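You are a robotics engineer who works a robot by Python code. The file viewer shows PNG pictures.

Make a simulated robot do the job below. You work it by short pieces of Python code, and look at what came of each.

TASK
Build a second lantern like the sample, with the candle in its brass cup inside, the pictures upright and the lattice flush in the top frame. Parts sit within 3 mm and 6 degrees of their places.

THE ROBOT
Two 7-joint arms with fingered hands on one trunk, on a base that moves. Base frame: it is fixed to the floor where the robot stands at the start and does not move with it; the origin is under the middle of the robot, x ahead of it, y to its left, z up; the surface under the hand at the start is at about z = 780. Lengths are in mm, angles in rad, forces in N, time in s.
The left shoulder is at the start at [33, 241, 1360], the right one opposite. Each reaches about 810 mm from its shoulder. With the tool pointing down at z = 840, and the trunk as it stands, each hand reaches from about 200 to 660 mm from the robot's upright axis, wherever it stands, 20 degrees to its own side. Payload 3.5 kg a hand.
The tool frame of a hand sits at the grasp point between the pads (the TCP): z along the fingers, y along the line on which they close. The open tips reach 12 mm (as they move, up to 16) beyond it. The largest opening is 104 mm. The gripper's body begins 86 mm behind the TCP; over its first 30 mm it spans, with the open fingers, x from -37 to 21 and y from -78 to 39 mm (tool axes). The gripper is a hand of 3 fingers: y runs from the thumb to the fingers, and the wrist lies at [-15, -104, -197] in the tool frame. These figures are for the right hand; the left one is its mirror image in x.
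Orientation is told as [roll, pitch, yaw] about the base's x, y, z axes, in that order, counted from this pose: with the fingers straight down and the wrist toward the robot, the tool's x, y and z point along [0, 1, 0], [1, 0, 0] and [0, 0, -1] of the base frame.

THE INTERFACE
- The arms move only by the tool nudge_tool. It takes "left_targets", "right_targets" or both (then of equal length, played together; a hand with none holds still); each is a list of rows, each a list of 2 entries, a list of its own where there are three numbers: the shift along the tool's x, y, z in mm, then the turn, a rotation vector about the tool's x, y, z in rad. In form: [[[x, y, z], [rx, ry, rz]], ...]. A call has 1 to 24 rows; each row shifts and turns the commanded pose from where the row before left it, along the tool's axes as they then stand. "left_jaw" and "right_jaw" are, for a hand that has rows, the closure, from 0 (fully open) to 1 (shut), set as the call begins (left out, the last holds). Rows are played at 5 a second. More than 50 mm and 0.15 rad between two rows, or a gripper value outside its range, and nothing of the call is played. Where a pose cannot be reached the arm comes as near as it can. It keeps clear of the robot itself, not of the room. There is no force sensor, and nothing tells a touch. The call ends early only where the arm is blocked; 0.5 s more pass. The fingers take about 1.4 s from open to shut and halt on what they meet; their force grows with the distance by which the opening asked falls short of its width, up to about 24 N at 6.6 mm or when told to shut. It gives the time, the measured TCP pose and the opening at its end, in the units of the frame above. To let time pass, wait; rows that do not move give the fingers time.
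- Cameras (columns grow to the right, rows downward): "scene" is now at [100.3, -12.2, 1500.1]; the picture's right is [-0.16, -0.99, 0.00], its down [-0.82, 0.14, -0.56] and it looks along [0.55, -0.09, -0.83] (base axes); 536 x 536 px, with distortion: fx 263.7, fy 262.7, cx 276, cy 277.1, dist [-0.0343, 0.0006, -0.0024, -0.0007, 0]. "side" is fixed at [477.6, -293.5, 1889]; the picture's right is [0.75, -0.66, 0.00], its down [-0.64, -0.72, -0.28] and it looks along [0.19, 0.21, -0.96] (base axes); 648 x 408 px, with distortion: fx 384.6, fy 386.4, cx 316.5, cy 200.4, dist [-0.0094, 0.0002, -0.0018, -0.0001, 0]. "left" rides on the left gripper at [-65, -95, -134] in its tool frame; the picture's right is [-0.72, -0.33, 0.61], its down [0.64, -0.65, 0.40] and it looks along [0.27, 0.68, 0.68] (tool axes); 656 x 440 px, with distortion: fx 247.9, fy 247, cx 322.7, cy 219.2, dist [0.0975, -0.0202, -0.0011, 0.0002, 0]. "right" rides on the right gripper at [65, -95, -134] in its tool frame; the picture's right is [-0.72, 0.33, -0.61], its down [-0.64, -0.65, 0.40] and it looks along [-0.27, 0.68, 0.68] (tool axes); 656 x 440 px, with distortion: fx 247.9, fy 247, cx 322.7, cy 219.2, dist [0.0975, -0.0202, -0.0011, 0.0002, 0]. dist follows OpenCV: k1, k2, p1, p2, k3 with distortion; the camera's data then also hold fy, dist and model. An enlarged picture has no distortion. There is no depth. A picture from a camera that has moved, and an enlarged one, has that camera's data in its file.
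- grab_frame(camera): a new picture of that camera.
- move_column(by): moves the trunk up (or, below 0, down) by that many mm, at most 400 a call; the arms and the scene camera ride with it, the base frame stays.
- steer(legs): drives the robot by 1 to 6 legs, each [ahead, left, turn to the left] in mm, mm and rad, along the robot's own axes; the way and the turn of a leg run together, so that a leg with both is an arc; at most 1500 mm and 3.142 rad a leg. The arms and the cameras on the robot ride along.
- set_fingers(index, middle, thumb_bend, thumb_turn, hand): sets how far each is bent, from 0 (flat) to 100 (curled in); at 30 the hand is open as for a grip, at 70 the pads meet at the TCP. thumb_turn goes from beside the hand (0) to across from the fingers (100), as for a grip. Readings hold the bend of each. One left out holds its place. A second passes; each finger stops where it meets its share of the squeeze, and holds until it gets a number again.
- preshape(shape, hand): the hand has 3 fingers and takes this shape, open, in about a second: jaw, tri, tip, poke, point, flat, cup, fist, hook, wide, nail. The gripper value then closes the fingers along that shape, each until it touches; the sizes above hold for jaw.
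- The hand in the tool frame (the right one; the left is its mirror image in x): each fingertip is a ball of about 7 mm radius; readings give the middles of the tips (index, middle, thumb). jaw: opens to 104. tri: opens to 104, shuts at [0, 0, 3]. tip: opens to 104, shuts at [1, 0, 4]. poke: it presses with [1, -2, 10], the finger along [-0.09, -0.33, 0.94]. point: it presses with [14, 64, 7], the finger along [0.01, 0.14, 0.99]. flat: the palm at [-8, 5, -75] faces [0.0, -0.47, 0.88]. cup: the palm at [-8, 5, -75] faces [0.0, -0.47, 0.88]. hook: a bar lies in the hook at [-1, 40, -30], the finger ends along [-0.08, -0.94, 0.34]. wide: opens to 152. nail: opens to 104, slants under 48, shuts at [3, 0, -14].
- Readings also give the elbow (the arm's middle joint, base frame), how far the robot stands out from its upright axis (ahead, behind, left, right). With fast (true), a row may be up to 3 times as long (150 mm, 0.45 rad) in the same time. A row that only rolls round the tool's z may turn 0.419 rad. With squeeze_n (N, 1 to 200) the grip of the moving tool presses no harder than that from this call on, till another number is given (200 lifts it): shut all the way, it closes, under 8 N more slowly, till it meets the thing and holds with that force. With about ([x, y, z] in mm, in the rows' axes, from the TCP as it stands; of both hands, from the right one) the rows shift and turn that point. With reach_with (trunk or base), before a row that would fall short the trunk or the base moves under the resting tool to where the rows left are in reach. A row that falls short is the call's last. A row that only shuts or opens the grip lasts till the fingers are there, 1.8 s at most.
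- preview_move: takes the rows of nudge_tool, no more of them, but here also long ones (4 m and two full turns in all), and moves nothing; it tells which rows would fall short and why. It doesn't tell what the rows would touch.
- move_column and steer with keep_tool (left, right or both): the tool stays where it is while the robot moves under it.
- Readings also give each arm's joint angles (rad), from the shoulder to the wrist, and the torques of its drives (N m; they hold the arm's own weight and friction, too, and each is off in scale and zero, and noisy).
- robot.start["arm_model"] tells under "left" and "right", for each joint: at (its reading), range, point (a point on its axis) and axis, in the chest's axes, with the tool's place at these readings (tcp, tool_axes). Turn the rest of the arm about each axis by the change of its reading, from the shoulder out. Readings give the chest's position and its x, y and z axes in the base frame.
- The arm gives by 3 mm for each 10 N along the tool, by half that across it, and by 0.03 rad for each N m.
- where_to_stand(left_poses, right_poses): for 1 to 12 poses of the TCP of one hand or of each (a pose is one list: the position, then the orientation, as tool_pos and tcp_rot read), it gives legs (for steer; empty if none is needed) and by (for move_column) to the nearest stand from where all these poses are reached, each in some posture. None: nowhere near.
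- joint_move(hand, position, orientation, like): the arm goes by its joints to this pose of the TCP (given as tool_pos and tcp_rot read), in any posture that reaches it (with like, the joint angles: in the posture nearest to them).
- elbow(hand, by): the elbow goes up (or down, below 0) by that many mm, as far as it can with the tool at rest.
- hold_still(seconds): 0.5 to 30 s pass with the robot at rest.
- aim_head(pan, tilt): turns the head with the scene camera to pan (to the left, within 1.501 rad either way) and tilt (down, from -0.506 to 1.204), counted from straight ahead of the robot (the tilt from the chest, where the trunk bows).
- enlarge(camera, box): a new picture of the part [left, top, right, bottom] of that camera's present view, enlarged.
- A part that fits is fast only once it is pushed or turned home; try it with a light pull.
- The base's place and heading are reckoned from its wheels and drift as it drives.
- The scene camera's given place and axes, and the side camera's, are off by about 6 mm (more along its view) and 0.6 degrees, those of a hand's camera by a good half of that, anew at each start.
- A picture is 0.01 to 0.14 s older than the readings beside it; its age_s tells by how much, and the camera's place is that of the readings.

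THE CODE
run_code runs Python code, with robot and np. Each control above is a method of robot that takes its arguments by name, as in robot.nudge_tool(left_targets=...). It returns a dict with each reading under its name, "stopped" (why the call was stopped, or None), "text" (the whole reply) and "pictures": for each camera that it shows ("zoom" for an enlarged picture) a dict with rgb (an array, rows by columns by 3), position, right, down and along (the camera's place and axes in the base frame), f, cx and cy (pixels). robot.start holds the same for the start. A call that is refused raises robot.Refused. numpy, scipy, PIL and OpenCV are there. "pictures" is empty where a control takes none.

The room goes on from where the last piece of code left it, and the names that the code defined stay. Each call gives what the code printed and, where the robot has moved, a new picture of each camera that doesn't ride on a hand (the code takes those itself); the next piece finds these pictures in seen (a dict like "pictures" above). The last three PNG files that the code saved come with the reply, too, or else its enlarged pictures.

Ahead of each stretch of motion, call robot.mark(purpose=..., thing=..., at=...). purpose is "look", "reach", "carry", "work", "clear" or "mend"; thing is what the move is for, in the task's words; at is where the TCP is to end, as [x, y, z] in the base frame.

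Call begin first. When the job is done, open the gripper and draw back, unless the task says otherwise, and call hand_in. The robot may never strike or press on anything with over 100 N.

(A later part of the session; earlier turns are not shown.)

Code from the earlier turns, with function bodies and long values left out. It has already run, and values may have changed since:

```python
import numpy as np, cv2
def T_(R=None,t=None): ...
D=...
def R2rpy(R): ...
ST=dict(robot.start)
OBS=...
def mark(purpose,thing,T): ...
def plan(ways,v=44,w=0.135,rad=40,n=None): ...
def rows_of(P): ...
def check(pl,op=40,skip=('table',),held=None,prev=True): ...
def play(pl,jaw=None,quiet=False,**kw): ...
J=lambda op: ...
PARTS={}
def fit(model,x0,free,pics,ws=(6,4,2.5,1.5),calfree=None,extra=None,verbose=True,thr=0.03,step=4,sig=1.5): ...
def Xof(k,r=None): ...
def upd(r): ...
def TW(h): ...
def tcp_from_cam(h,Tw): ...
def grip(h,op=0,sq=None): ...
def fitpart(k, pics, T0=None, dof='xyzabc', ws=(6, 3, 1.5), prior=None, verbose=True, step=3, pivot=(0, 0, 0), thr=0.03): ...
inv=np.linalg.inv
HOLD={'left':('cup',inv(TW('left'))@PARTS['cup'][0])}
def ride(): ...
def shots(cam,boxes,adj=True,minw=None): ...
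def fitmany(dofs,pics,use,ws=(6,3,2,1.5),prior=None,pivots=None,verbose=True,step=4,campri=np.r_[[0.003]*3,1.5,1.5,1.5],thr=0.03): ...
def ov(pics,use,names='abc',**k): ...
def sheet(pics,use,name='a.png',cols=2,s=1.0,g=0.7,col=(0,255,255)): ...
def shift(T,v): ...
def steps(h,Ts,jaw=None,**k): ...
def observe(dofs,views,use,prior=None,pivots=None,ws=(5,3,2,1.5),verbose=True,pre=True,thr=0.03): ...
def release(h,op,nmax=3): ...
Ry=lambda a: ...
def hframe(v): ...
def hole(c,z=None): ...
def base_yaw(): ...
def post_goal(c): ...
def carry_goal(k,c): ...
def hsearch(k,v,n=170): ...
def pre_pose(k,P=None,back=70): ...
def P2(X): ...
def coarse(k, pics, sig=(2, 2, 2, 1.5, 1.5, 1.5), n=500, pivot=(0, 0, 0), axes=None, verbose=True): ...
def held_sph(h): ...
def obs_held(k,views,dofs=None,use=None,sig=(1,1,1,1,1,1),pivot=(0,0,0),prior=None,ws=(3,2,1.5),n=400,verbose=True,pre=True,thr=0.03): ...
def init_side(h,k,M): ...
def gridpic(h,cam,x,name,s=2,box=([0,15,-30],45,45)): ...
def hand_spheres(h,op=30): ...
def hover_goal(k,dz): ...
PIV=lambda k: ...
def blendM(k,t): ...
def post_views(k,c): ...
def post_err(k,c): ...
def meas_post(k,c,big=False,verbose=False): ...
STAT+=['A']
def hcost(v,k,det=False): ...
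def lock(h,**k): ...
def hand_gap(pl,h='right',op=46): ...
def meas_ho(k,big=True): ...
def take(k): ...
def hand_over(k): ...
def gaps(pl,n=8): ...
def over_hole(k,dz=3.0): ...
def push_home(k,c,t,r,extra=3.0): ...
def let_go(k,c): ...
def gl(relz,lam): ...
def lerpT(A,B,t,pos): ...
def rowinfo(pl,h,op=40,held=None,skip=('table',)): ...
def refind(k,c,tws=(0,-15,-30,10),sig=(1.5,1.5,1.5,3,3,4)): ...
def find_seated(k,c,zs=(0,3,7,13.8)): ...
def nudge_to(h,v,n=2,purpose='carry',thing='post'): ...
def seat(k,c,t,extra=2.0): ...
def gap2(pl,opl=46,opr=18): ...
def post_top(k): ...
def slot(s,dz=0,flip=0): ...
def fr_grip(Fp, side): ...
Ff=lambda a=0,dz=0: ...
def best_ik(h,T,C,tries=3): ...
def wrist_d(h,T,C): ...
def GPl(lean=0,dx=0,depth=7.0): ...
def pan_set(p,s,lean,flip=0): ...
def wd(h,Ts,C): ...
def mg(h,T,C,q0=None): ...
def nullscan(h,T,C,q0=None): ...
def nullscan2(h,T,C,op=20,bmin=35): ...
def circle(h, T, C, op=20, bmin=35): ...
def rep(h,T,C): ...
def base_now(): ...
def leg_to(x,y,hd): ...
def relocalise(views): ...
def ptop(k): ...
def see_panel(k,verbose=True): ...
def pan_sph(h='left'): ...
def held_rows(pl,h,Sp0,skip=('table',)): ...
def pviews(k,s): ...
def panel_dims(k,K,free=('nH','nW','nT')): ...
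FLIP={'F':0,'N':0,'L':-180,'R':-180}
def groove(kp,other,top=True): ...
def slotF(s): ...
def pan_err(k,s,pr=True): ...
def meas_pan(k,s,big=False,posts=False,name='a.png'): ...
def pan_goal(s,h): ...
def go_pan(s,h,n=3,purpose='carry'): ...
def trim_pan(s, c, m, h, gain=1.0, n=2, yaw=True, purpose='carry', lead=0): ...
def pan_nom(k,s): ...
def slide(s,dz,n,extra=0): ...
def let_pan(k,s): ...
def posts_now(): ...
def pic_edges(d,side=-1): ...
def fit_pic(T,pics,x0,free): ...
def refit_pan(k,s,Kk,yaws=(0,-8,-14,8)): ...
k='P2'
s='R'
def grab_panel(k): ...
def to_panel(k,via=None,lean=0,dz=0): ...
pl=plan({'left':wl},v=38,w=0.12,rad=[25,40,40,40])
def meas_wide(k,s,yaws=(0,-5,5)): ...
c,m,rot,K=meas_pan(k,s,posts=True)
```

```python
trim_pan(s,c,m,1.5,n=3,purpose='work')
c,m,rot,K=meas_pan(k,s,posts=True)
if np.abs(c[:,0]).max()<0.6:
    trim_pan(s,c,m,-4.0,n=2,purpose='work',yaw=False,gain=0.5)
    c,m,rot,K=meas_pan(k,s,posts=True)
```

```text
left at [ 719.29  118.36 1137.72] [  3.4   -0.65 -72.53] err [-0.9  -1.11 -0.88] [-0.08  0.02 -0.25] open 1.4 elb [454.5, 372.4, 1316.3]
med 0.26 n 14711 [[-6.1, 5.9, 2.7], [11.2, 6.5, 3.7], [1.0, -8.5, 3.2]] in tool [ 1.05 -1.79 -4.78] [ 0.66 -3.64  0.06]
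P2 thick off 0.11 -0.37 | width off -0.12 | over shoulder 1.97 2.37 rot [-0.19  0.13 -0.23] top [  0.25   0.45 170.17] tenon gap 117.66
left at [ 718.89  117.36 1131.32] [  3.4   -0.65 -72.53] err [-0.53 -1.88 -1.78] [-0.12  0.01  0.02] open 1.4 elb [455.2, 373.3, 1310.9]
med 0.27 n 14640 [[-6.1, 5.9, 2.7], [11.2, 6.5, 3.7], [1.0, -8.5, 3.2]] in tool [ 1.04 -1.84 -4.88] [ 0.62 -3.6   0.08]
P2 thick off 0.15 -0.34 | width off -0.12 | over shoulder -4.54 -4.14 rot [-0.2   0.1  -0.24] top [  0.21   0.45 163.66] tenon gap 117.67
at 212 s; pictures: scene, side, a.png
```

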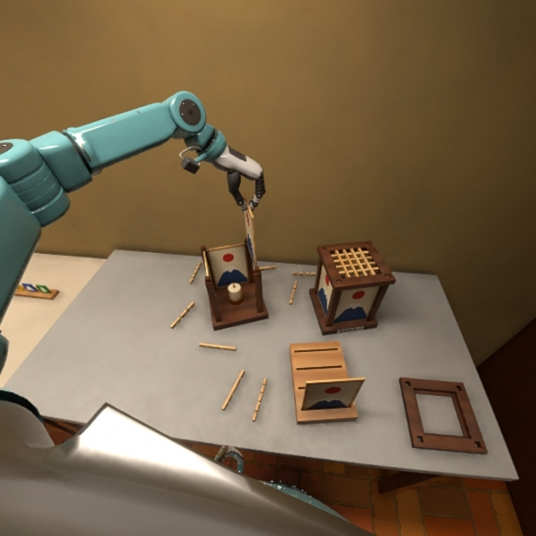

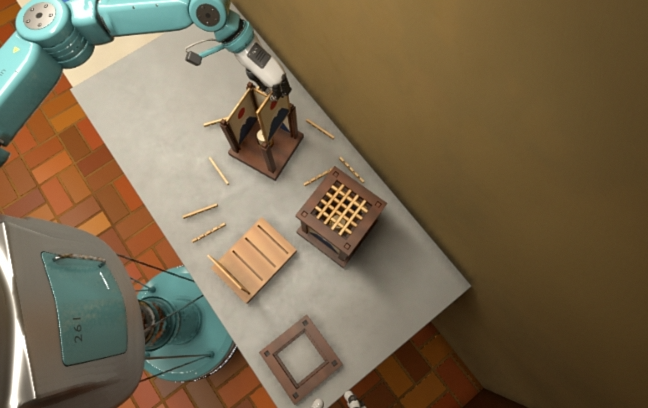

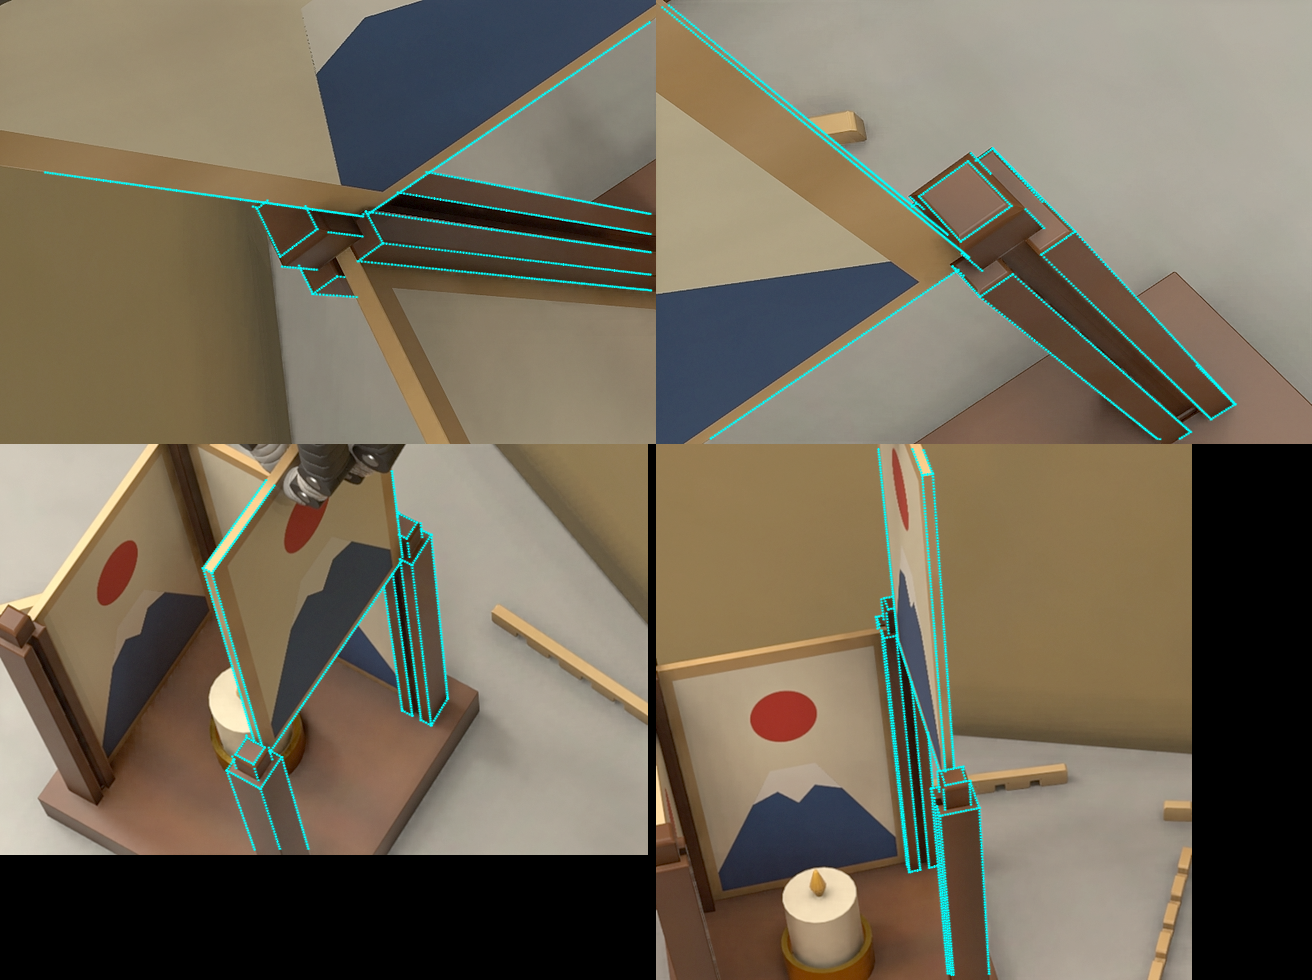

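```python
Tg=slot(s,1,FLIP[s])@inv(HOLD['left'][1]);pl=plan({'left':[Tg]},v=25);check(pl,op=5)
slide(s,1.0,9,extra=2.0)
c,m,rot,K=meas_pan(k,s,posts=True,big=True);Q=pan_nom(k,s);posts_now()
if Q[2,3]<2.6: K=let_pan(k,s);sheet([K[0],K[1],[p for p in K if p['cam']=='side'][0],[p for p in K if p['cam']=='scene'][0]],None,g=0.6)
```

```text
left 9 rows; clear (37.5, 'postFR', 24, 7) held - ikerr 0.0 margin 0.95 elbow z 1228 [ 1.26  0.75 -1.4   1.    1.86 -0.83 -0.9 ]
every row is in reach
left at [721.54 116.21 965.22] [  3.91  -0.88 -71.67] err [ 2.16 -3.    0.51] [-0.14 -0.37  0.27] open 1.3 elb [452.4, 352.2, 1238.1]
dtq [-2.34  1.55 -1.76 -0.17 -0.32 -0.25 -0.03]
med 0.27 n 12421 [[-6.7, 4.7, 3.0], [11.2, 6.5, 3.7], [1.0, -8.5, 3.2]] in tool [ 1.26 -1.72 -5.51] [ 0.67 -3.86  0.38]
P2 thick off 0.29 0.97 | width off 0.85 | over shoulder -169.37 -169.43 rot [ 0.03 -0.12  0.33] top [ 0.27  0.76 -1.4 ] tenon gap 117.47
vs nominal: top [1.49 0.73 1.89] bottom corners [   1.73   59.4  -166.08] [   1.98  -57.76 -166.14]
  A FL foot [64.38 64.3 ] top [64.42 64.41]
  D FR foot [ 64.17 -64.39] top [ 64.59 -65.61]
  C NR foot [-64.31 -64.  ] top [-64.64 -65.35]
  B NL foot [-64.13  64.39] top [-64.11  64.7 ]
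left opening 22.9 tries 1 t 216.3
med 0.27 n 12323
vs nominal: top [-1.04 -2.19 -1.49] bottom corners [   0.2    56.2  -169.55] [  -0.36  -60.95 -169.43]
  A FL foot [64.38 64.3 ] top [64.42 64.41]
  D FR foot [ 64.55 -64.53] top [ 64.45 -64.58]
  C NR foot [-64.24 -64.12] top [-64.53 -63.72]
  B NL foot [-64.13  64.39] top [-64.11  64.7 ]
at 216 s; pictures: scene, side, a.png
```

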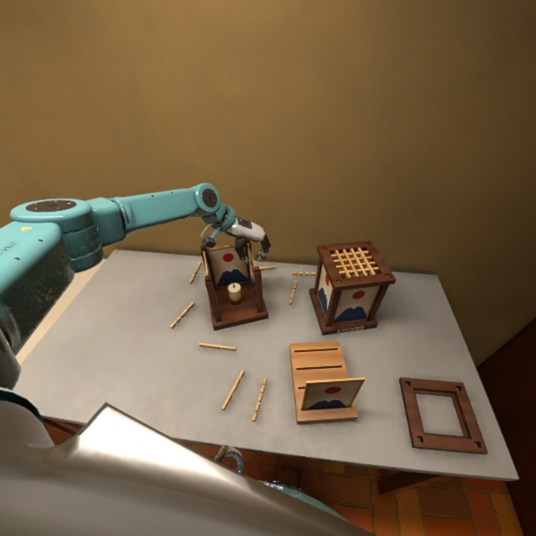

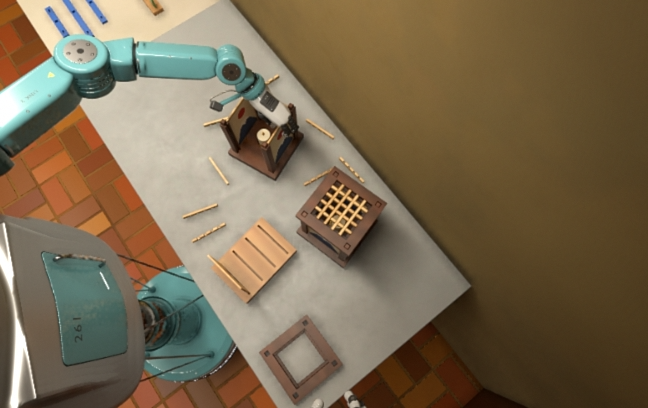

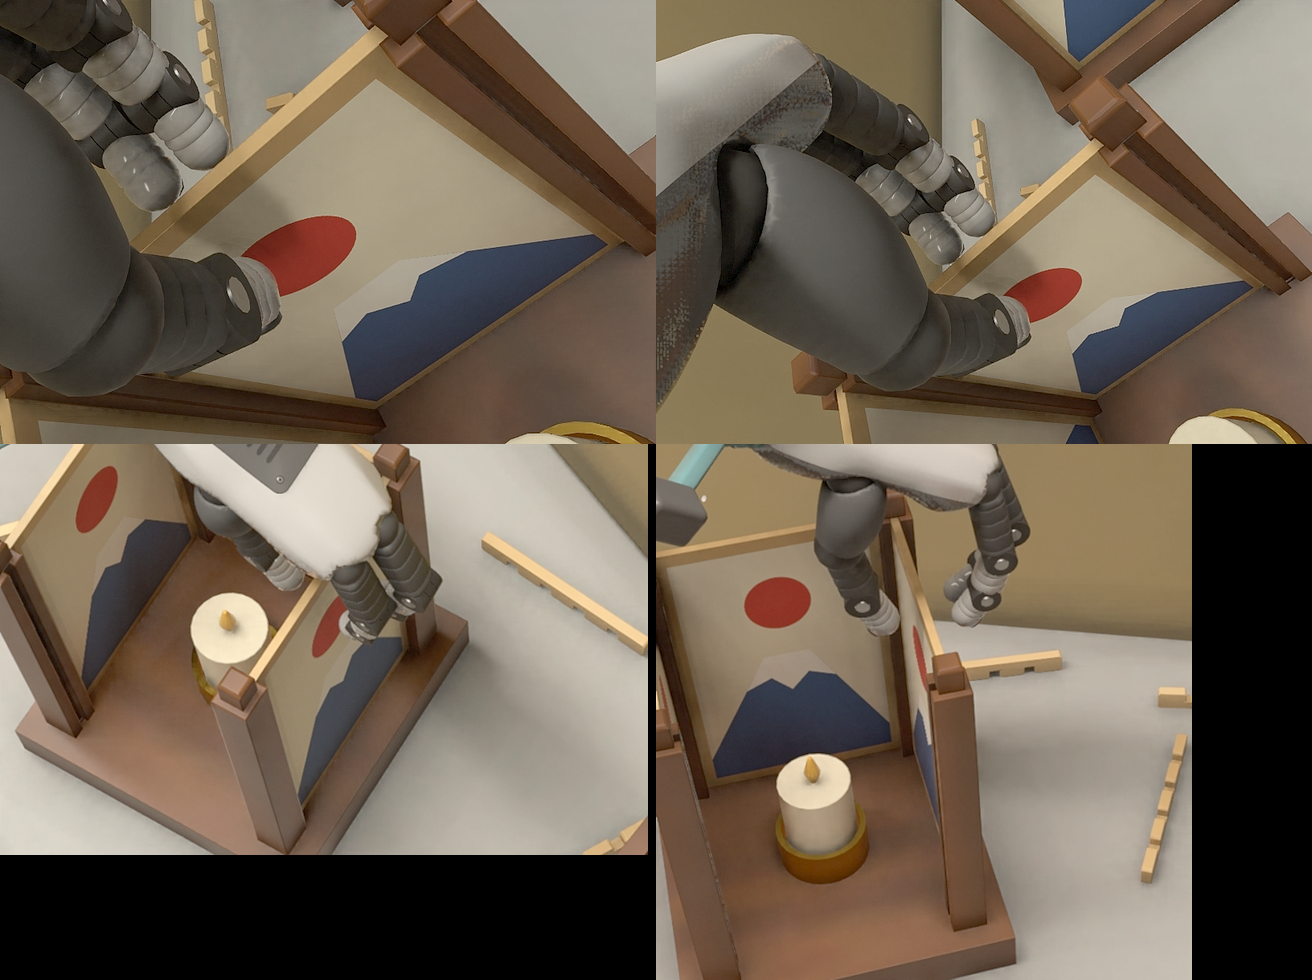

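```python
PARTS['P2'][0]=slot('R',1.5,FLIP['R']);OBS['P2']=(PARTS['P2'][0],(-2,2,-59,59,-168,0))
k='P1';s='N'
pl=to_panel(k,via=[540,30,1045],dz=0);rowinfo(pl,'left',20)
print(robot.preview_move(left_targets=rows_of(pl['left']))['text'][:600])
```

```text
left 14 rows; clear (6.0, 'P1', 33, 13) held - ikerr 0.0 margin 0.04 elbow z 1192 [ 1.25  0.09 -1.81  1.94  0.68 -1.9   2.31]
0 [720. 119. 983.] m 0.93 [ 1.35  0.78 -1.54  1.05  1.93 -0.8  -0.87] (7.8, 'P2', 33) 
1 [ 713.  115. 1018.] m 1.00 [ 1.43  0.84 -1.56  1.19  1.86 -0.81 -0.7 ] (37.2, 'P2', 33) 
2 [ 683.  101. 1028.] m 0.90 [ 1.51  0.91 -1.67  1.44  1.63 -0.72 -0.27] (32.0, 'postNR', 33) 
3 [ 654.   86. 1032.] m 0.82 [ 1.56  0.94 -1.74  1.65  1.35 -0.71  0.19] (33.6, 'postNR', 33) 
4 [ 624.   72. 1035.] m 0.70 [ 1.57  0.95 -1.75  1.81  1.09 -0.79  0.59] (43.6, 'postNR', 24) 
5 [ 595.   57. 1039.] m 0.56 [ 1.55  0.92 -1.73  1.95  0.92 -0.95  0.91] (62.6, 'postNR', 24) 
6 [ 565.   42. 1042.] m 0.45 [ 1.53  0.87 -1.7   2.06  0.81 -1.13  1.17] (88.7, 'postNR', 24) 
7 [ 533.   25. 1041.] m 0.37 [ 1.51  0.78 -1.69  2.14  0.75 -1.33  1.42] (113.9, 'sample', 14) 
8 [ 498.    3. 1034.] m 0.33 [ 1.47  0.65 -1.68  2.18  0.71 -1.52  1.65] (111.2, 'sample', 12) 
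9 [ 462.  -19. 1025.] m 0.30 [ 1.42  0.49 -1.69  2.18  0.71 -1.7   1.86] (90.1, 'P1', 33) 
10 [ 427.  -42. 1016.] m 0.15 [ 1.38  0.32 -1.69  2.14  0.73 -1.86  2.06] (59.9, 'P1', 33) 
11 [ 393.  -64. 1001.] m 0.04 [ 1.32  0.17 -1.7   2.06  0.75 -1.96  2.24] (37.9, 'P1', 33) 
12 [381. -73. 969.] m 0.07 [ 1.27  0.11 -1.77  1.98  0.71 -1.93  2.29] (10.6, 'P1', 33) 
13 [378. -76. 950.] m 0.11 [ 1.25  0.09 -1.81  1.94  0.68 -1.9   2.31] (7.5, 'P1', 33) 
every row is in reach
left fingertips at the last pose, as now bent (base frame): [[399.0, -78.0, 945.0], [397.0, -61.0, 945.0], [360.0, -75.0, 947.0]]
at 216 s; pictures: scene, side
```

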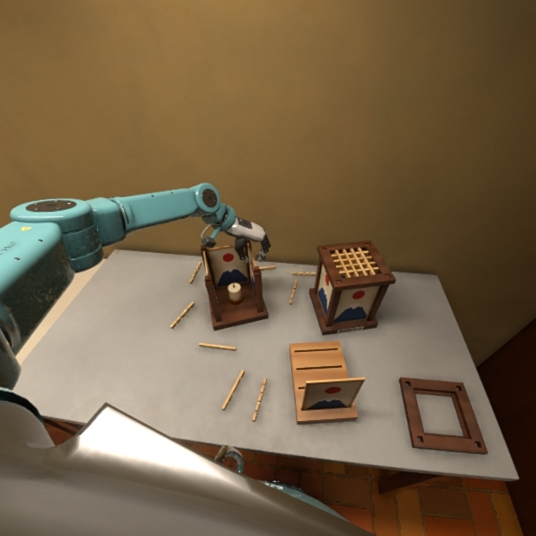

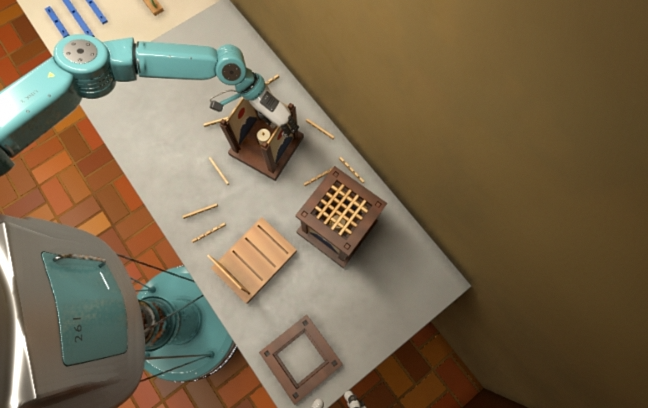

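```python
P0=PARTS[k][0].copy()
K=observe({k:'xyzabc'},{'side':[k,'rack'],'scene':[k,'rack','sample','frame']},STAT+['base','frame'],prior={k:1.5},ws=(6,4,2.5,1.5))
if np.abs(PARTS[k][0][:3,3]-P0[:3,3]).max()<2 and fit.med<0.35:
    pl=to_panel(k,via=[540,30,1045],dz=0);play(pl,jaw={'left':J(24)})
    grab_panel(k)
```

```text
si:488/490(0.42) si:905/911(0.23) sc:734/752(0.16) sc:828/843(0.13) sc:1363/1380(0.16) sc:1250/1253(0.16)
  P1.x=0.11(0.04)  P1.y=0.07(0.09)  P1.z=-0.16(0.17)  P1.a=0.00(0.06)  P1.b=0.09(0.07)  P1.c=0.01(0.04)
   scene adj [ 0.01  0.02 -0.03] [-1.77 -0.46 -0.37] sd 0.25
left 14 rows; clear (5.9, 'P1', 33, 13) held - ikerr 0.0 margin 0.04 elbow z 1192 [ 1.25  0.1  -1.81  1.94  0.68 -1.89  2.31]
left at [378.69 -75.15 947.04] [-0.24  1.99  5.22] err [ 0.32  0.4  -2.96] [-0.24 -0.27  0.01] open 22.7 elb [442.6, 154.3, 1213.4]
panel in tool
 [[ 0.    1.   -0.   -1.3 ]
 [ 1.   -0.    0.    0.53]
 [ 0.   -0.   -1.   -6.46]]
trim [-1.3   1.03 -2.46]
left at [380.29 -76.46 949.74] [-0.19  2.04  4.99] err [ 1.36 -0.69 -0.38] [ 0.01  0.04 -0.19] open 22.7 elb [442.6, 152.3, 1216.7]
panel in tool
 [[ 0.    1.   -0.01 -0.26]
 [ 1.   -0.    0.   -0.34]
 [ 0.   -0.01 -1.   -4.1 ]]
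left [[-6.4, 12.7, 5.0], [11.7, 11.5, 4.1], [-1.1, -6.8, 1.9]] [66.0, 66.0, 69.0, 100.0] 5.7 t 221.4
panel in tool
 [[ 0.    1.   -0.01 -0.01]
 [ 1.   -0.    0.01  1.26]
 [ 0.01 -0.01 -1.    0.94]]
at 221 s; pictures: scene, side, a.png
```

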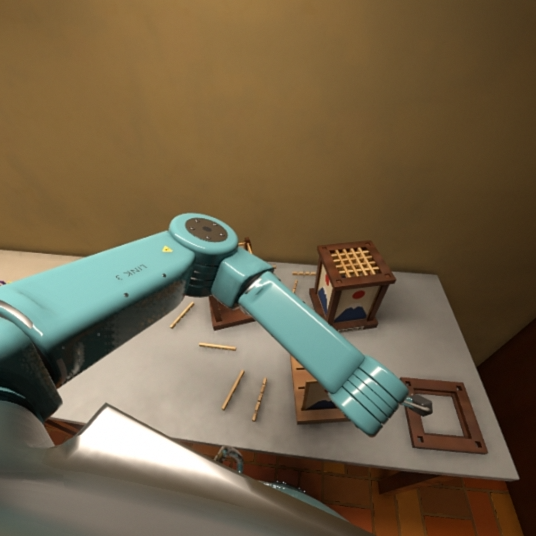

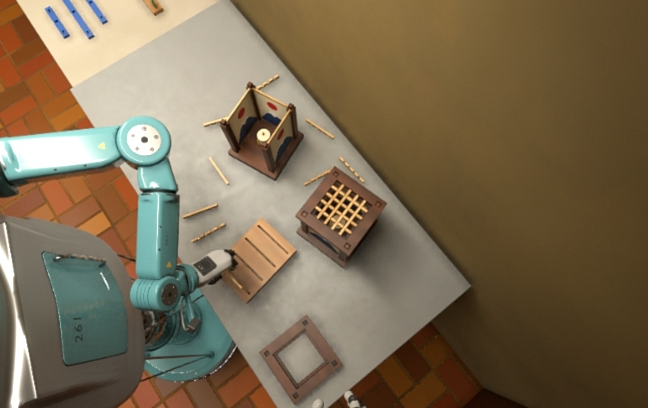

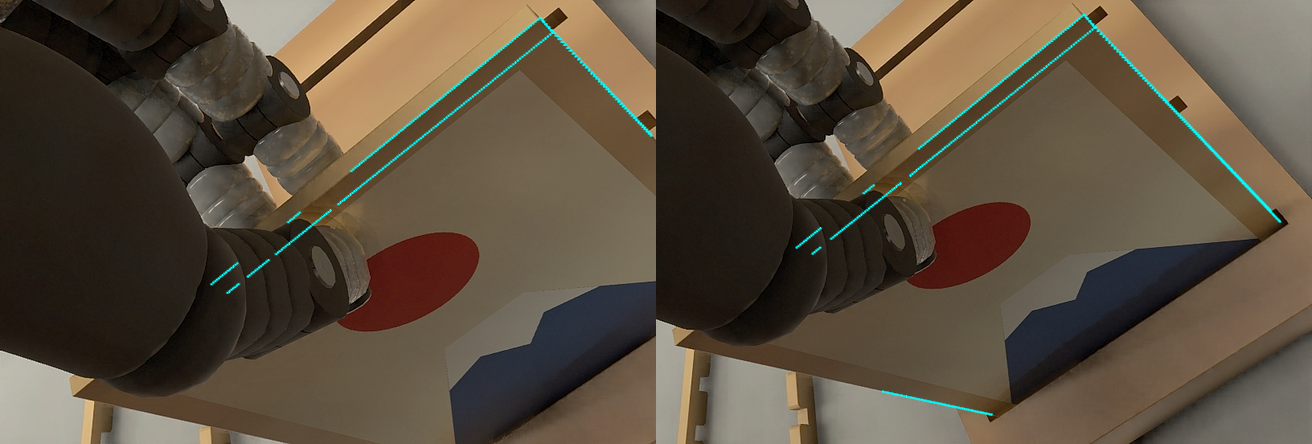

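```python
upd(robot.hold_still(seconds=0.7));print(ST['left_fingertips'],ST['left_bend'],ST['left_opening'])
f=np.array(ST['left_fingertips']);yc=((f[0,1]+f[1,1])/2+f[2,1])/2
M=inv(GPl(0,depth=7.6));M[1,3]=yc;HOLD['left']=(k,M)
K=see_panel(k,True);sheet([K[0],K[1]],[k])
T0=TW('left');Th=pan_goal(s,D['tl']+11);print(Th[:3,3],np.degrees(R2rpy(Th[:3,:3])))
wl=[T0@T_(t=[0,0,-58]),lerpT(T0,Th,0.3,[470,40,1070]),lerpT(T0,Th,0.7,[555,125,1180]),shift(Th,[-25,-8,20]),Th]
pl=plan({'left':wl},v=38,w=0.12,rad=[25,40,40,40])
check(pl,op=5);held_rows(pl,'left',pan_sph())
```

```text
[[-5.3, 8.5, 5.7], [10.7, 9.2, 2.7], [-0.8, -6.8, 3.0]] [68.0, 69.0, 71.0, 100.0] 2.2
  le:222/258(0.26) le:453/478(0.20) le:588/616(0.19) le:1219/1232(0.22) si:345/345(0.51) si:787/799(0.27) sc:257/280(0.18) sc:1164/1177(0.14) sc:208/209(0.11)
  P1.x=0.27(0.09)  P1.y=0.10(0.08)  P1.z=-0.28(0.18)  P1.a=0.24(0.04)  P1.b=0.91(0.07)  P1.c=0.41(0.07)
   left adj [-0.07  0.01 -0.06] [-0.13  1.55 -0.14] sd 0.15
   scene adj [ 0.01 -0.03 -0.04] [-1.21 -0.44 -0.41] sd 0.30
panel in tool
 [[ 0.01  1.   -0.01  0.09]
 [ 1.   -0.01  0.02  1.31]
 [ 0.02 -0.01 -1.   -3.78]]
[ 637.18  162.56 1162.96] [-0.3  -0.88 17.29]
left 14 rows; clear (147.3, 'rack', 24, 0) held - ikerr 0.0 margin 0.11 elbow z 1224 [ 1.9   0.97 -1.74  1.94  1.07 -1.59  1.61]
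every row is in reach
-9:rack 21:rack 44:rack 58:rack 72:rack 88:rack 108:rack 129:sample 122:postNL 96:postNL 69:postNL 40:postNL 16:postNL 6:postNL
at 222 s; pictures: scene, side, a.png
```

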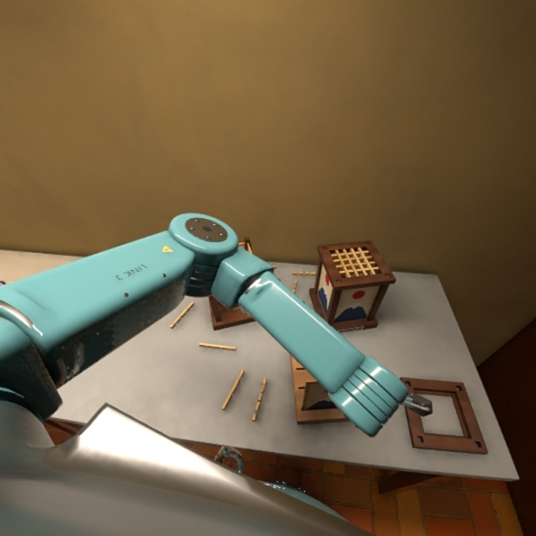

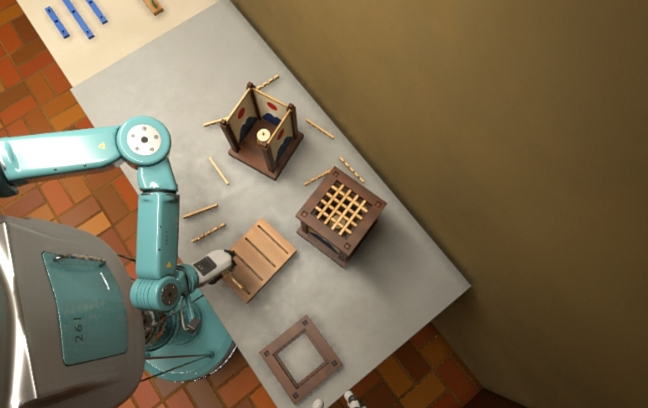

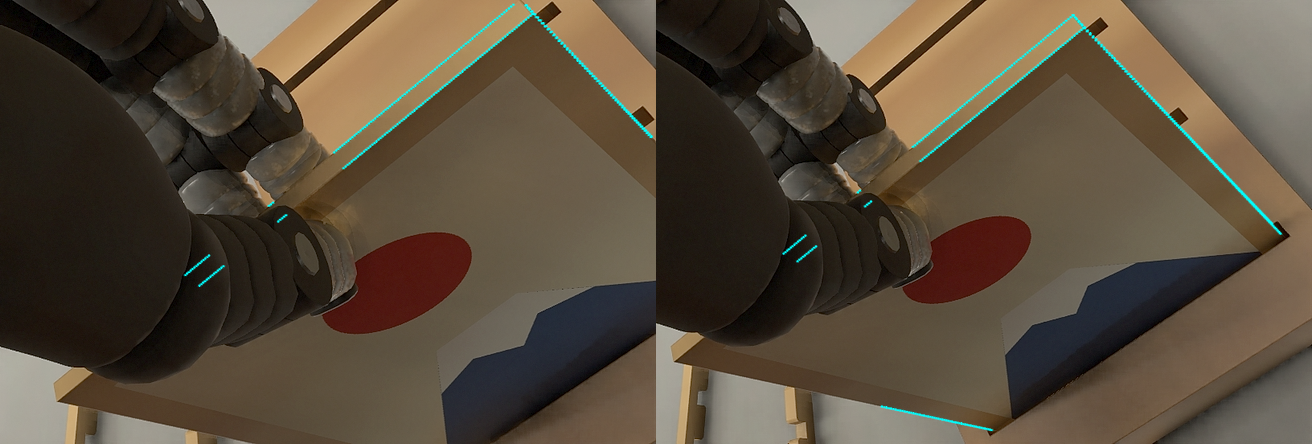

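```python
mark('carry','panel',pan_goal(s,-D['pl']));play(pl)
c,m,rot,K=meas_wide(k,s)
```

```text
left at [ 640.14  160.47 1163.68] [ 0.15 -0.82 17.08] err [ 2.96 -2.09  0.72] [ 0.42  0.19 -0.2 ] open 1.6 elb [432.5, 408.2, 1367.1]
0 2157; -5 2152; 5 2150; med 0.28 n 16124 [[-6.9, 7.5, 4.0], [11.4, 7.8, 3.7], [0.5, -6.9, 2.4]] in tool [ 0.18  0.7  -4.06] [ 0.89  0.89 -1.29]
P1 thick off 1.53 2.54 | width off 2.37 | over shoulder 28.22 26.37 rot [0.9  0.18 0.5 ] top [  2.58  -0.27 195.27] tenon gap 116.78
at 225 s; pictures: scene, side, a.png
```

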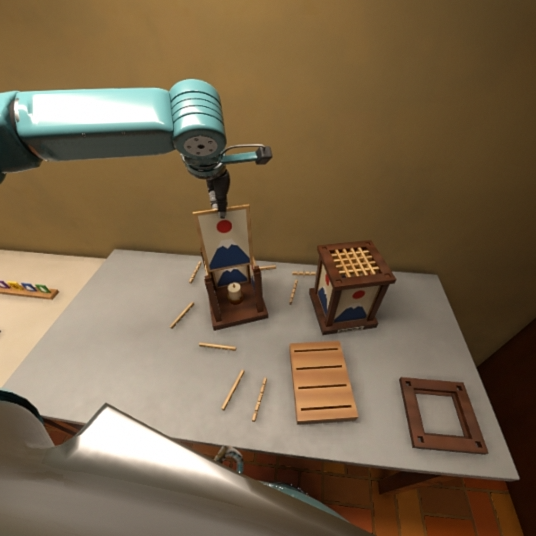

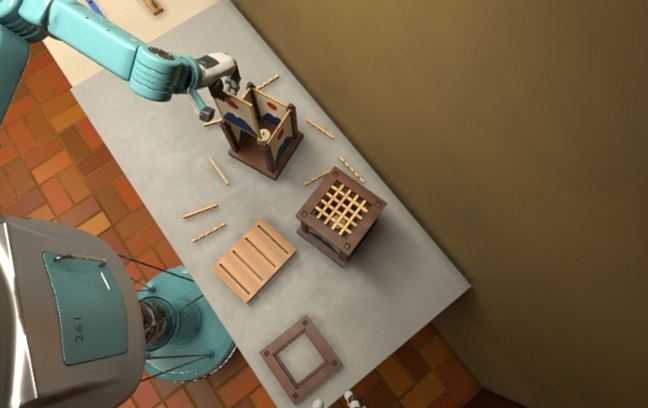

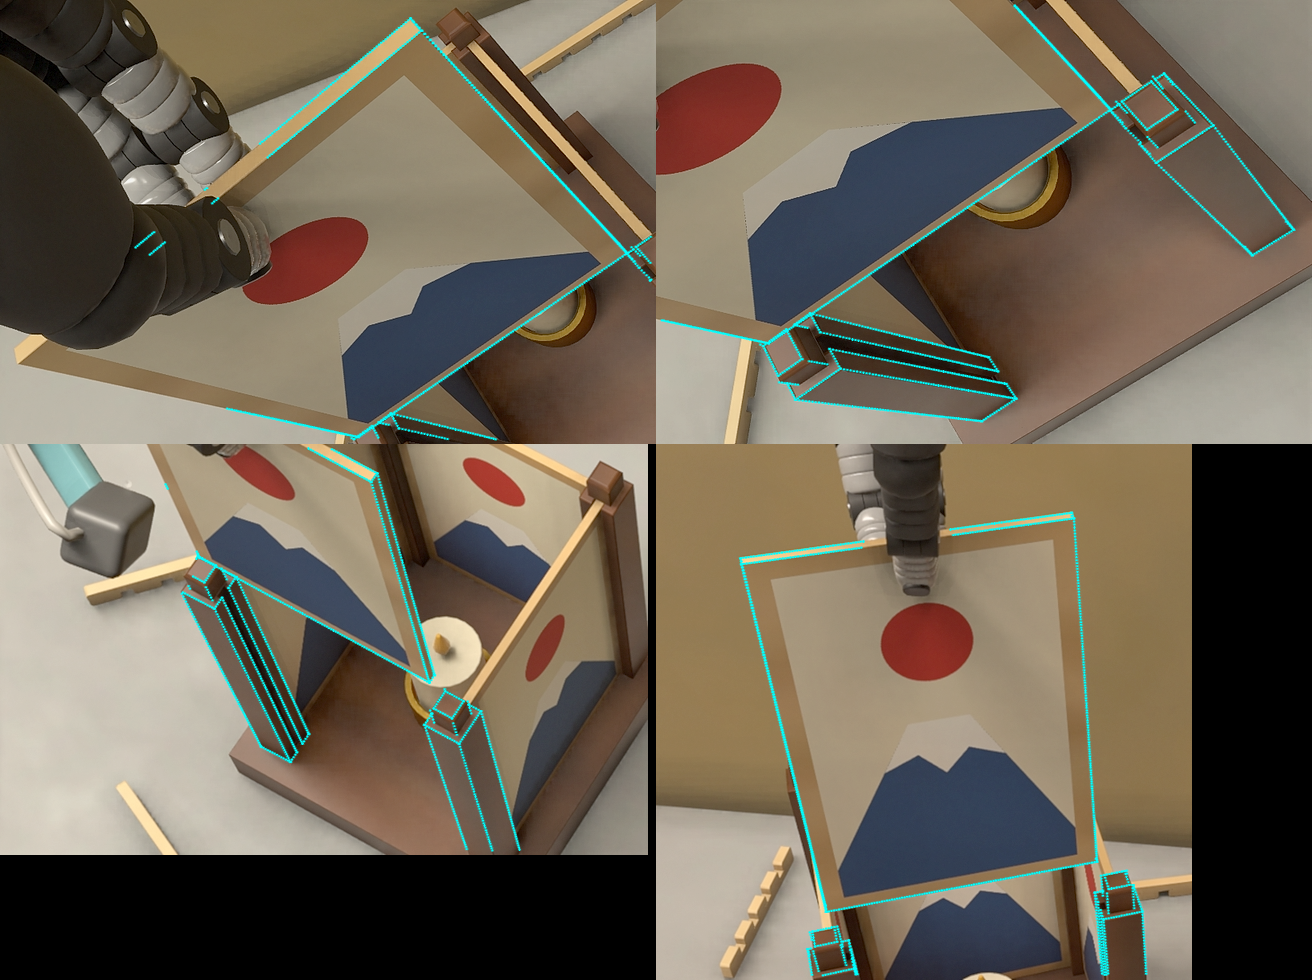

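```python
go_pan(s,D['tl']+2,n=3)
c,m,rot,K=meas_pan(k,s,big=True,posts=True)
```

```text
left at [ 636.44  159.99 1153.58] [-0.82 -1.1  16.56] err [-1.6  -2.56 -0.11] [ 0.12 -0.18  0.01] open 1.6 elb [433.3, 408.6, 1361.9]
med 0.27 n 16248 [[-6.9, 7.5, 4.0], [11.4, 7.8, 3.7], [0.5, -6.9, 2.4]] in tool [ 0.15  0.72 -4.  ] [ 1.07  0.95 -1.32]
P1 thick off -1.29 -1.29 | width off -0.03 | over shoulder 17.44 17.26 rot [ 0.08 -0.    0.  ] top [ -1.31  -0.28 185.35] tenon gap 116.78
at 226 s; pictures: scene, side, a.png
```

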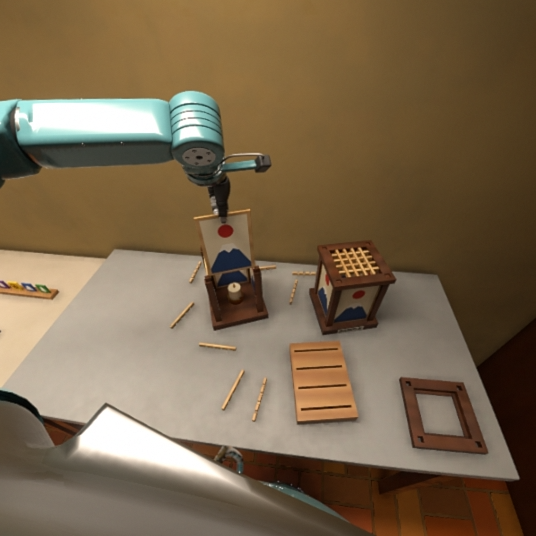

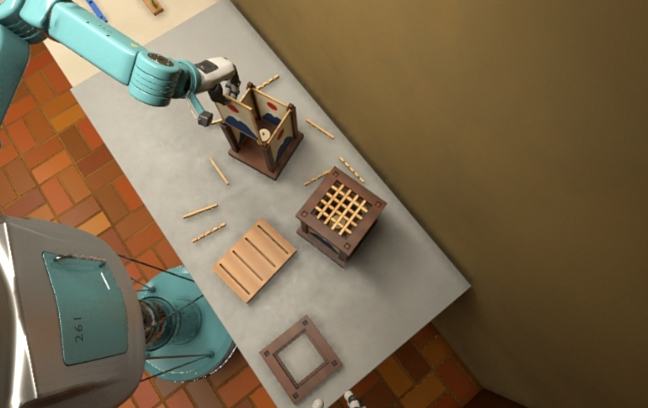

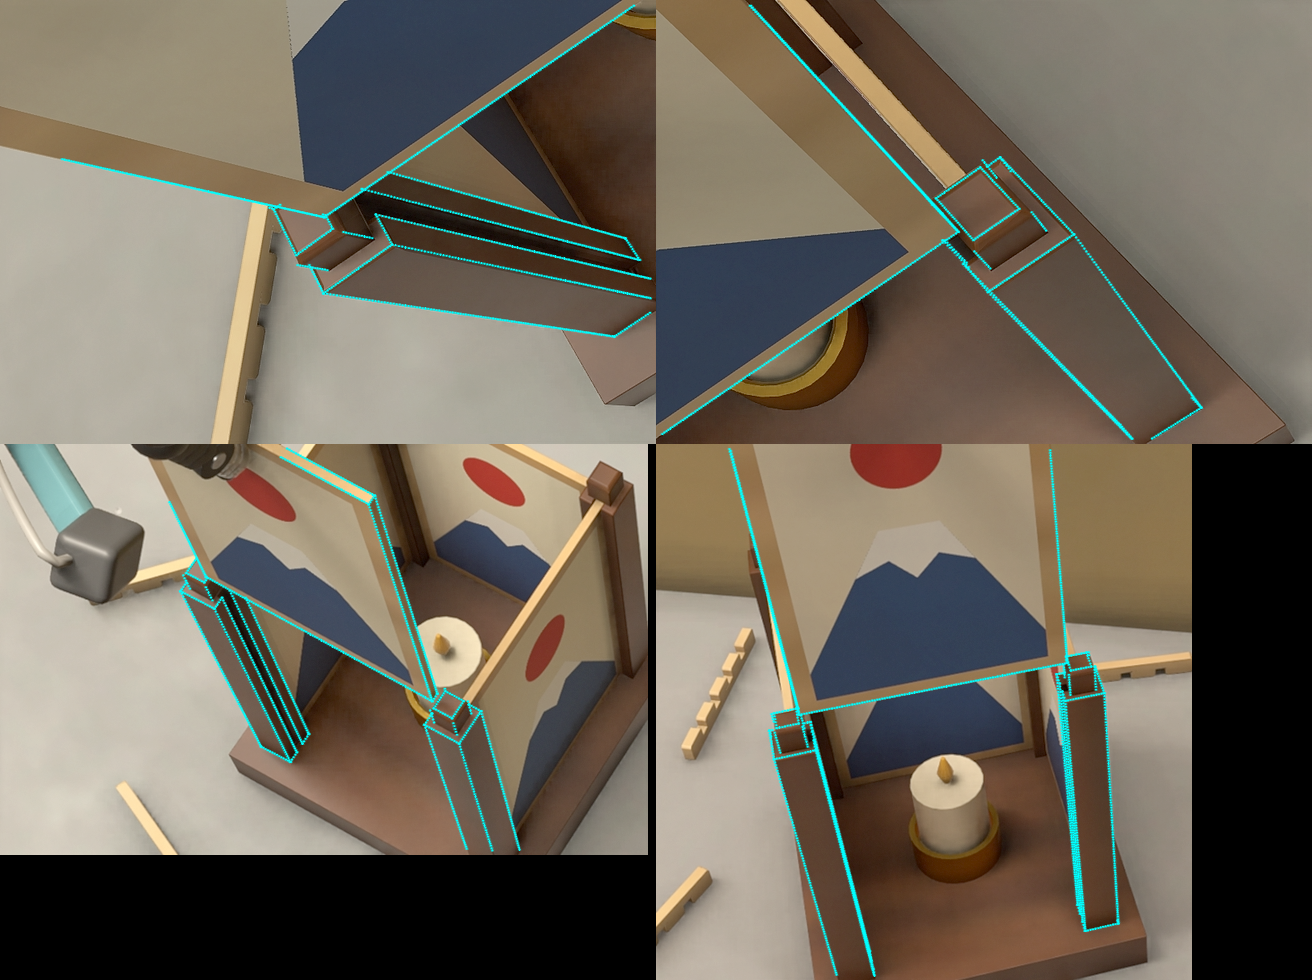

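```python
trim_pan(s,c,m,10.0,n=3,purpose='work',yaw=False)
c,m,rot,K=meas_pan(k,s,posts=True)
if c[:,2].max()<12 and np.abs(c[:,0]).max()<2.5:
    trim_pan(s,c,m,1.5,n=3,purpose='work')
    c,m,rot,K=meas_pan(k,s,posts=True)
    if np.abs(c[:,0]).max()<0.6:
        trim_pan(s,c,m,-4.0,n=2,purpose='work',yaw=False,gain=0.5)
        c,m,rot,K=meas_pan(k,s,posts=True)
```

```text
left at [ 638.35  160.08 1145.88] [-0.82 -1.1  16.56] err [ 0.24 -2.28 -2.11] [ 0.04 -0.01  0.  ] open 1.6 elb [434.5, 407.9, 1357.4]
med 0.28 n 16136 [[-6.9, 7.5, 4.0], [11.4, 7.8, 3.7], [0.5, -6.9, 2.4]] in tool [ 0.11  0.74 -3.95] [ 0.96  0.99 -1.35]
P1 thick off 0.16 0.19 | width off -0.22 | over shoulder 9.77 9.49 rot [ 0.14 -0.07  0.02] top [ -0.02  -0.62 177.63] tenon gap 117.49
left at [ 637.46  161.58 1136.78] [-0.76 -1.16 16.62] err [-0.54 -0.47 -2.78] [ 0.11 -0.1   0.08] open 1.6 elb [431.3, 413.8, 1352.5]
med 0.28 n 16053 [[-6.9, 7.5, 4.0], [11.4, 7.8, 3.7], [0.5, -6.9, 2.4]] in tool [ 0.04  0.72 -4.04] [ 0.82  0.67 -1.33]
P1 thick off -0.09 -0.09 | width off -0.17 | over shoulder 0.29 0.56 rot [-0.13 -0.21  0.  ] top [ -0.7    0.22 168.43] tenon gap 117.65
left at [ 636.75  159.78 1133.88] [-0.82 -1.16 16.62] err [-0.38 -3.43 -0.09] [ 0.01 -0.12  0.05] open 1.6 elb [433.5, 408.5, 1351.1]
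med 0.27 n 14435 [[-6.9, 7.5, 4.0], [11.4, 7.8, 3.7], [0.5, -6.9, 2.4]] in tool [ 0.11  0.74 -3.98] [ 0.95  0.87 -1.35]
P1 thick off -0.66 -0.58 | width off -0.18 | over shoulder -3.08 -3.13 rot [ 0.03 -0.07  0.04] top [ -0.83  -0.27 164.89] tenon gap 117.62
at 229 s; pictures: scene, side, a.png
```

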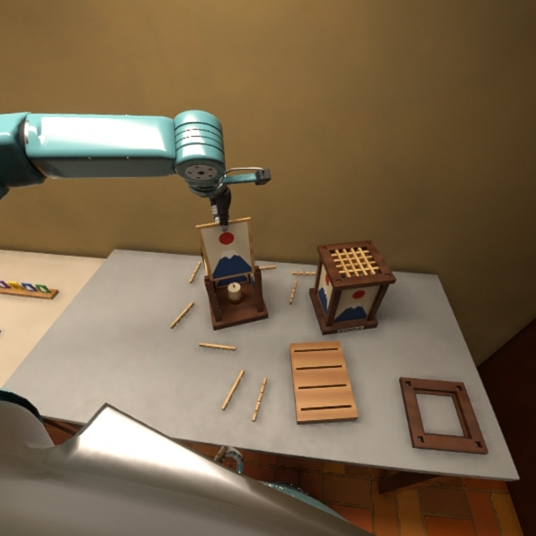

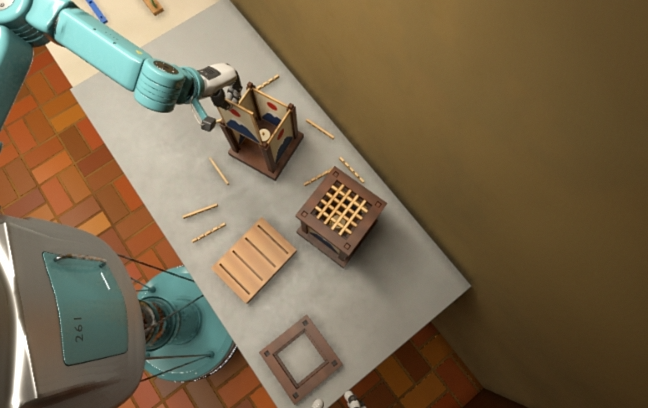

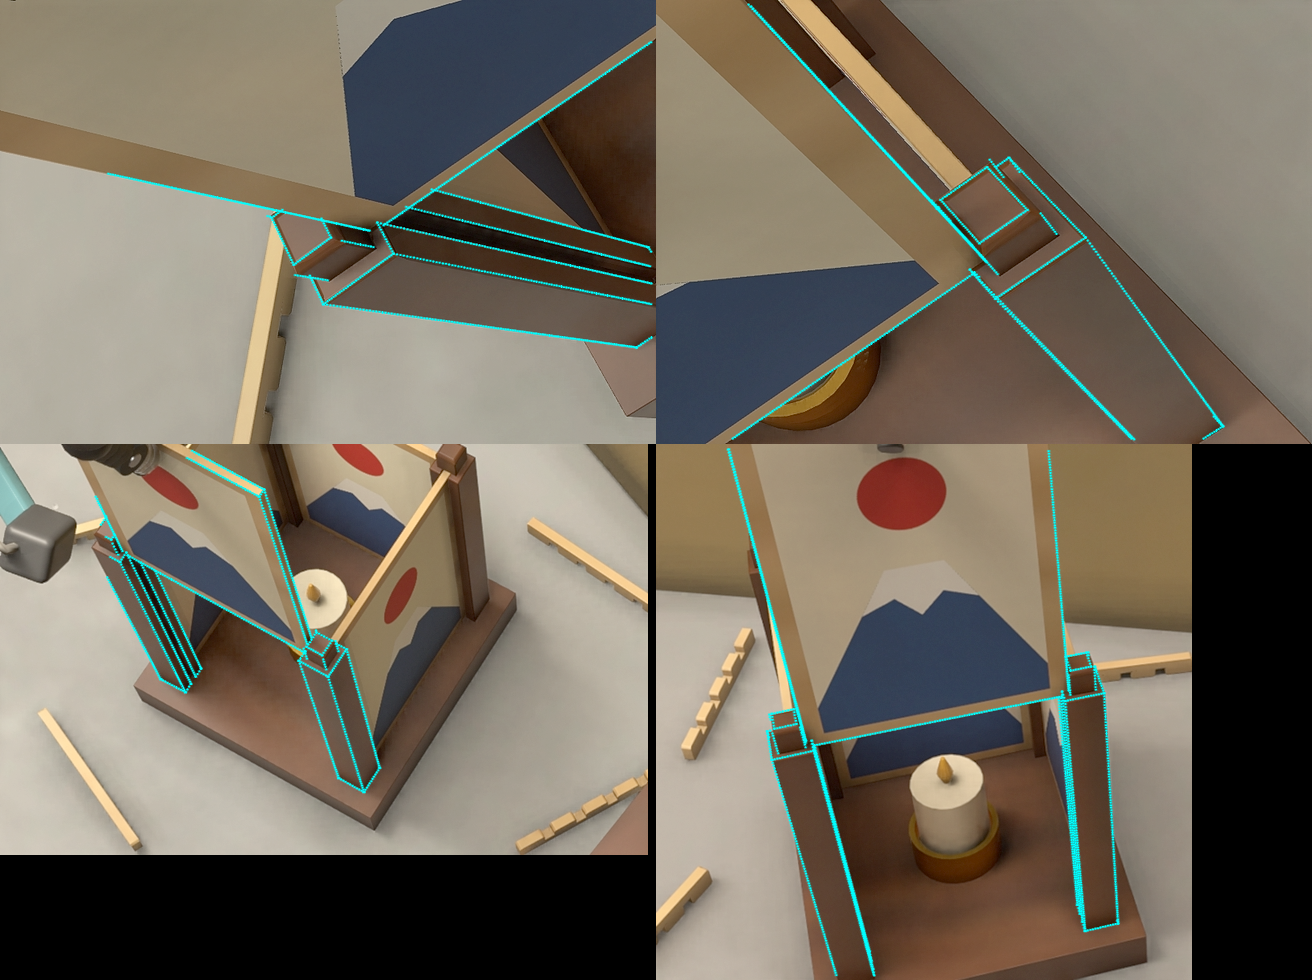

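```python
slide(s,1.0,9,extra=2.0)
c,m,rot,K=meas_pan(k,s,posts=True,big=True);Q=pan_nom(k,s);posts_now()
if Q[2,3]<2.6: K=let_pan(k,s);sheet([K[0],K[1],[p for p in K if p['cam']=='side'][0],[p for p in K if p['cam']=='scene'][0]],None,g=0.6)
```

```text
left at [638.1  157.94 965.08] [-1.28 -0.93 16.62] err [ 0.29 -4.25 -0.62] [-0.41 -0.09 -0.05] open 1.8 elb [445.1, 385.9, 1283.8]
dtq [-0.95  1.1  -1.43  0.61  0.4  -0.15 -0.03]
med 0.27 n 9633 [[-6.2, 7.6, 2.5], [11.8, 7.2, 3.8], [-0.1, -9.7, 2.4]] in tool [-1.15 -0.25 -6.15] [ 0.13  1.66 -1.54]
P1 thick off 2.62 2.87 | width off -1.12 | over shoulder -169.65 -170.37 rot [ 0.35 -0.9   0.12] top [ 0.12 -2.16 -2.03] tenon gap 117.25
vs nominal: top [-1.01 -1.97  1.28] bottom corners [   1.59   57.64 -166.34] [   1.65  -59.51 -167.06]
  A FL foot [64.38 64.3 ] top [64.42 64.41]
  D FR foot [ 64.55 -64.53] top [ 64.45 -64.58]
  C NR foot [-64.23 -64.11] top [-65.55 -64.31]
  B NL foot [-64.12  64.39] top [-65.54  64.7 ]
left opening 23.1 tries 2 t 232.8
med 0.25 n 9707
vs nominal: top [-0.05  0.44  1.28] bottom corners [   1.83   58.92 -166.74] [   1.49  -58.23 -166.68]
  A FL foot [64.38 64.3 ] top [64.42 64.41]
  D FR foot [ 64.55 -64.53] top [ 64.45 -64.58]
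  C NR foot [-64.5  -64.41] top [-64.79 -64.22]
  B NL foot [-64.08  64.42] top [-65.17  64.49]
at 233 s; pictures: scene, side, a.png
```

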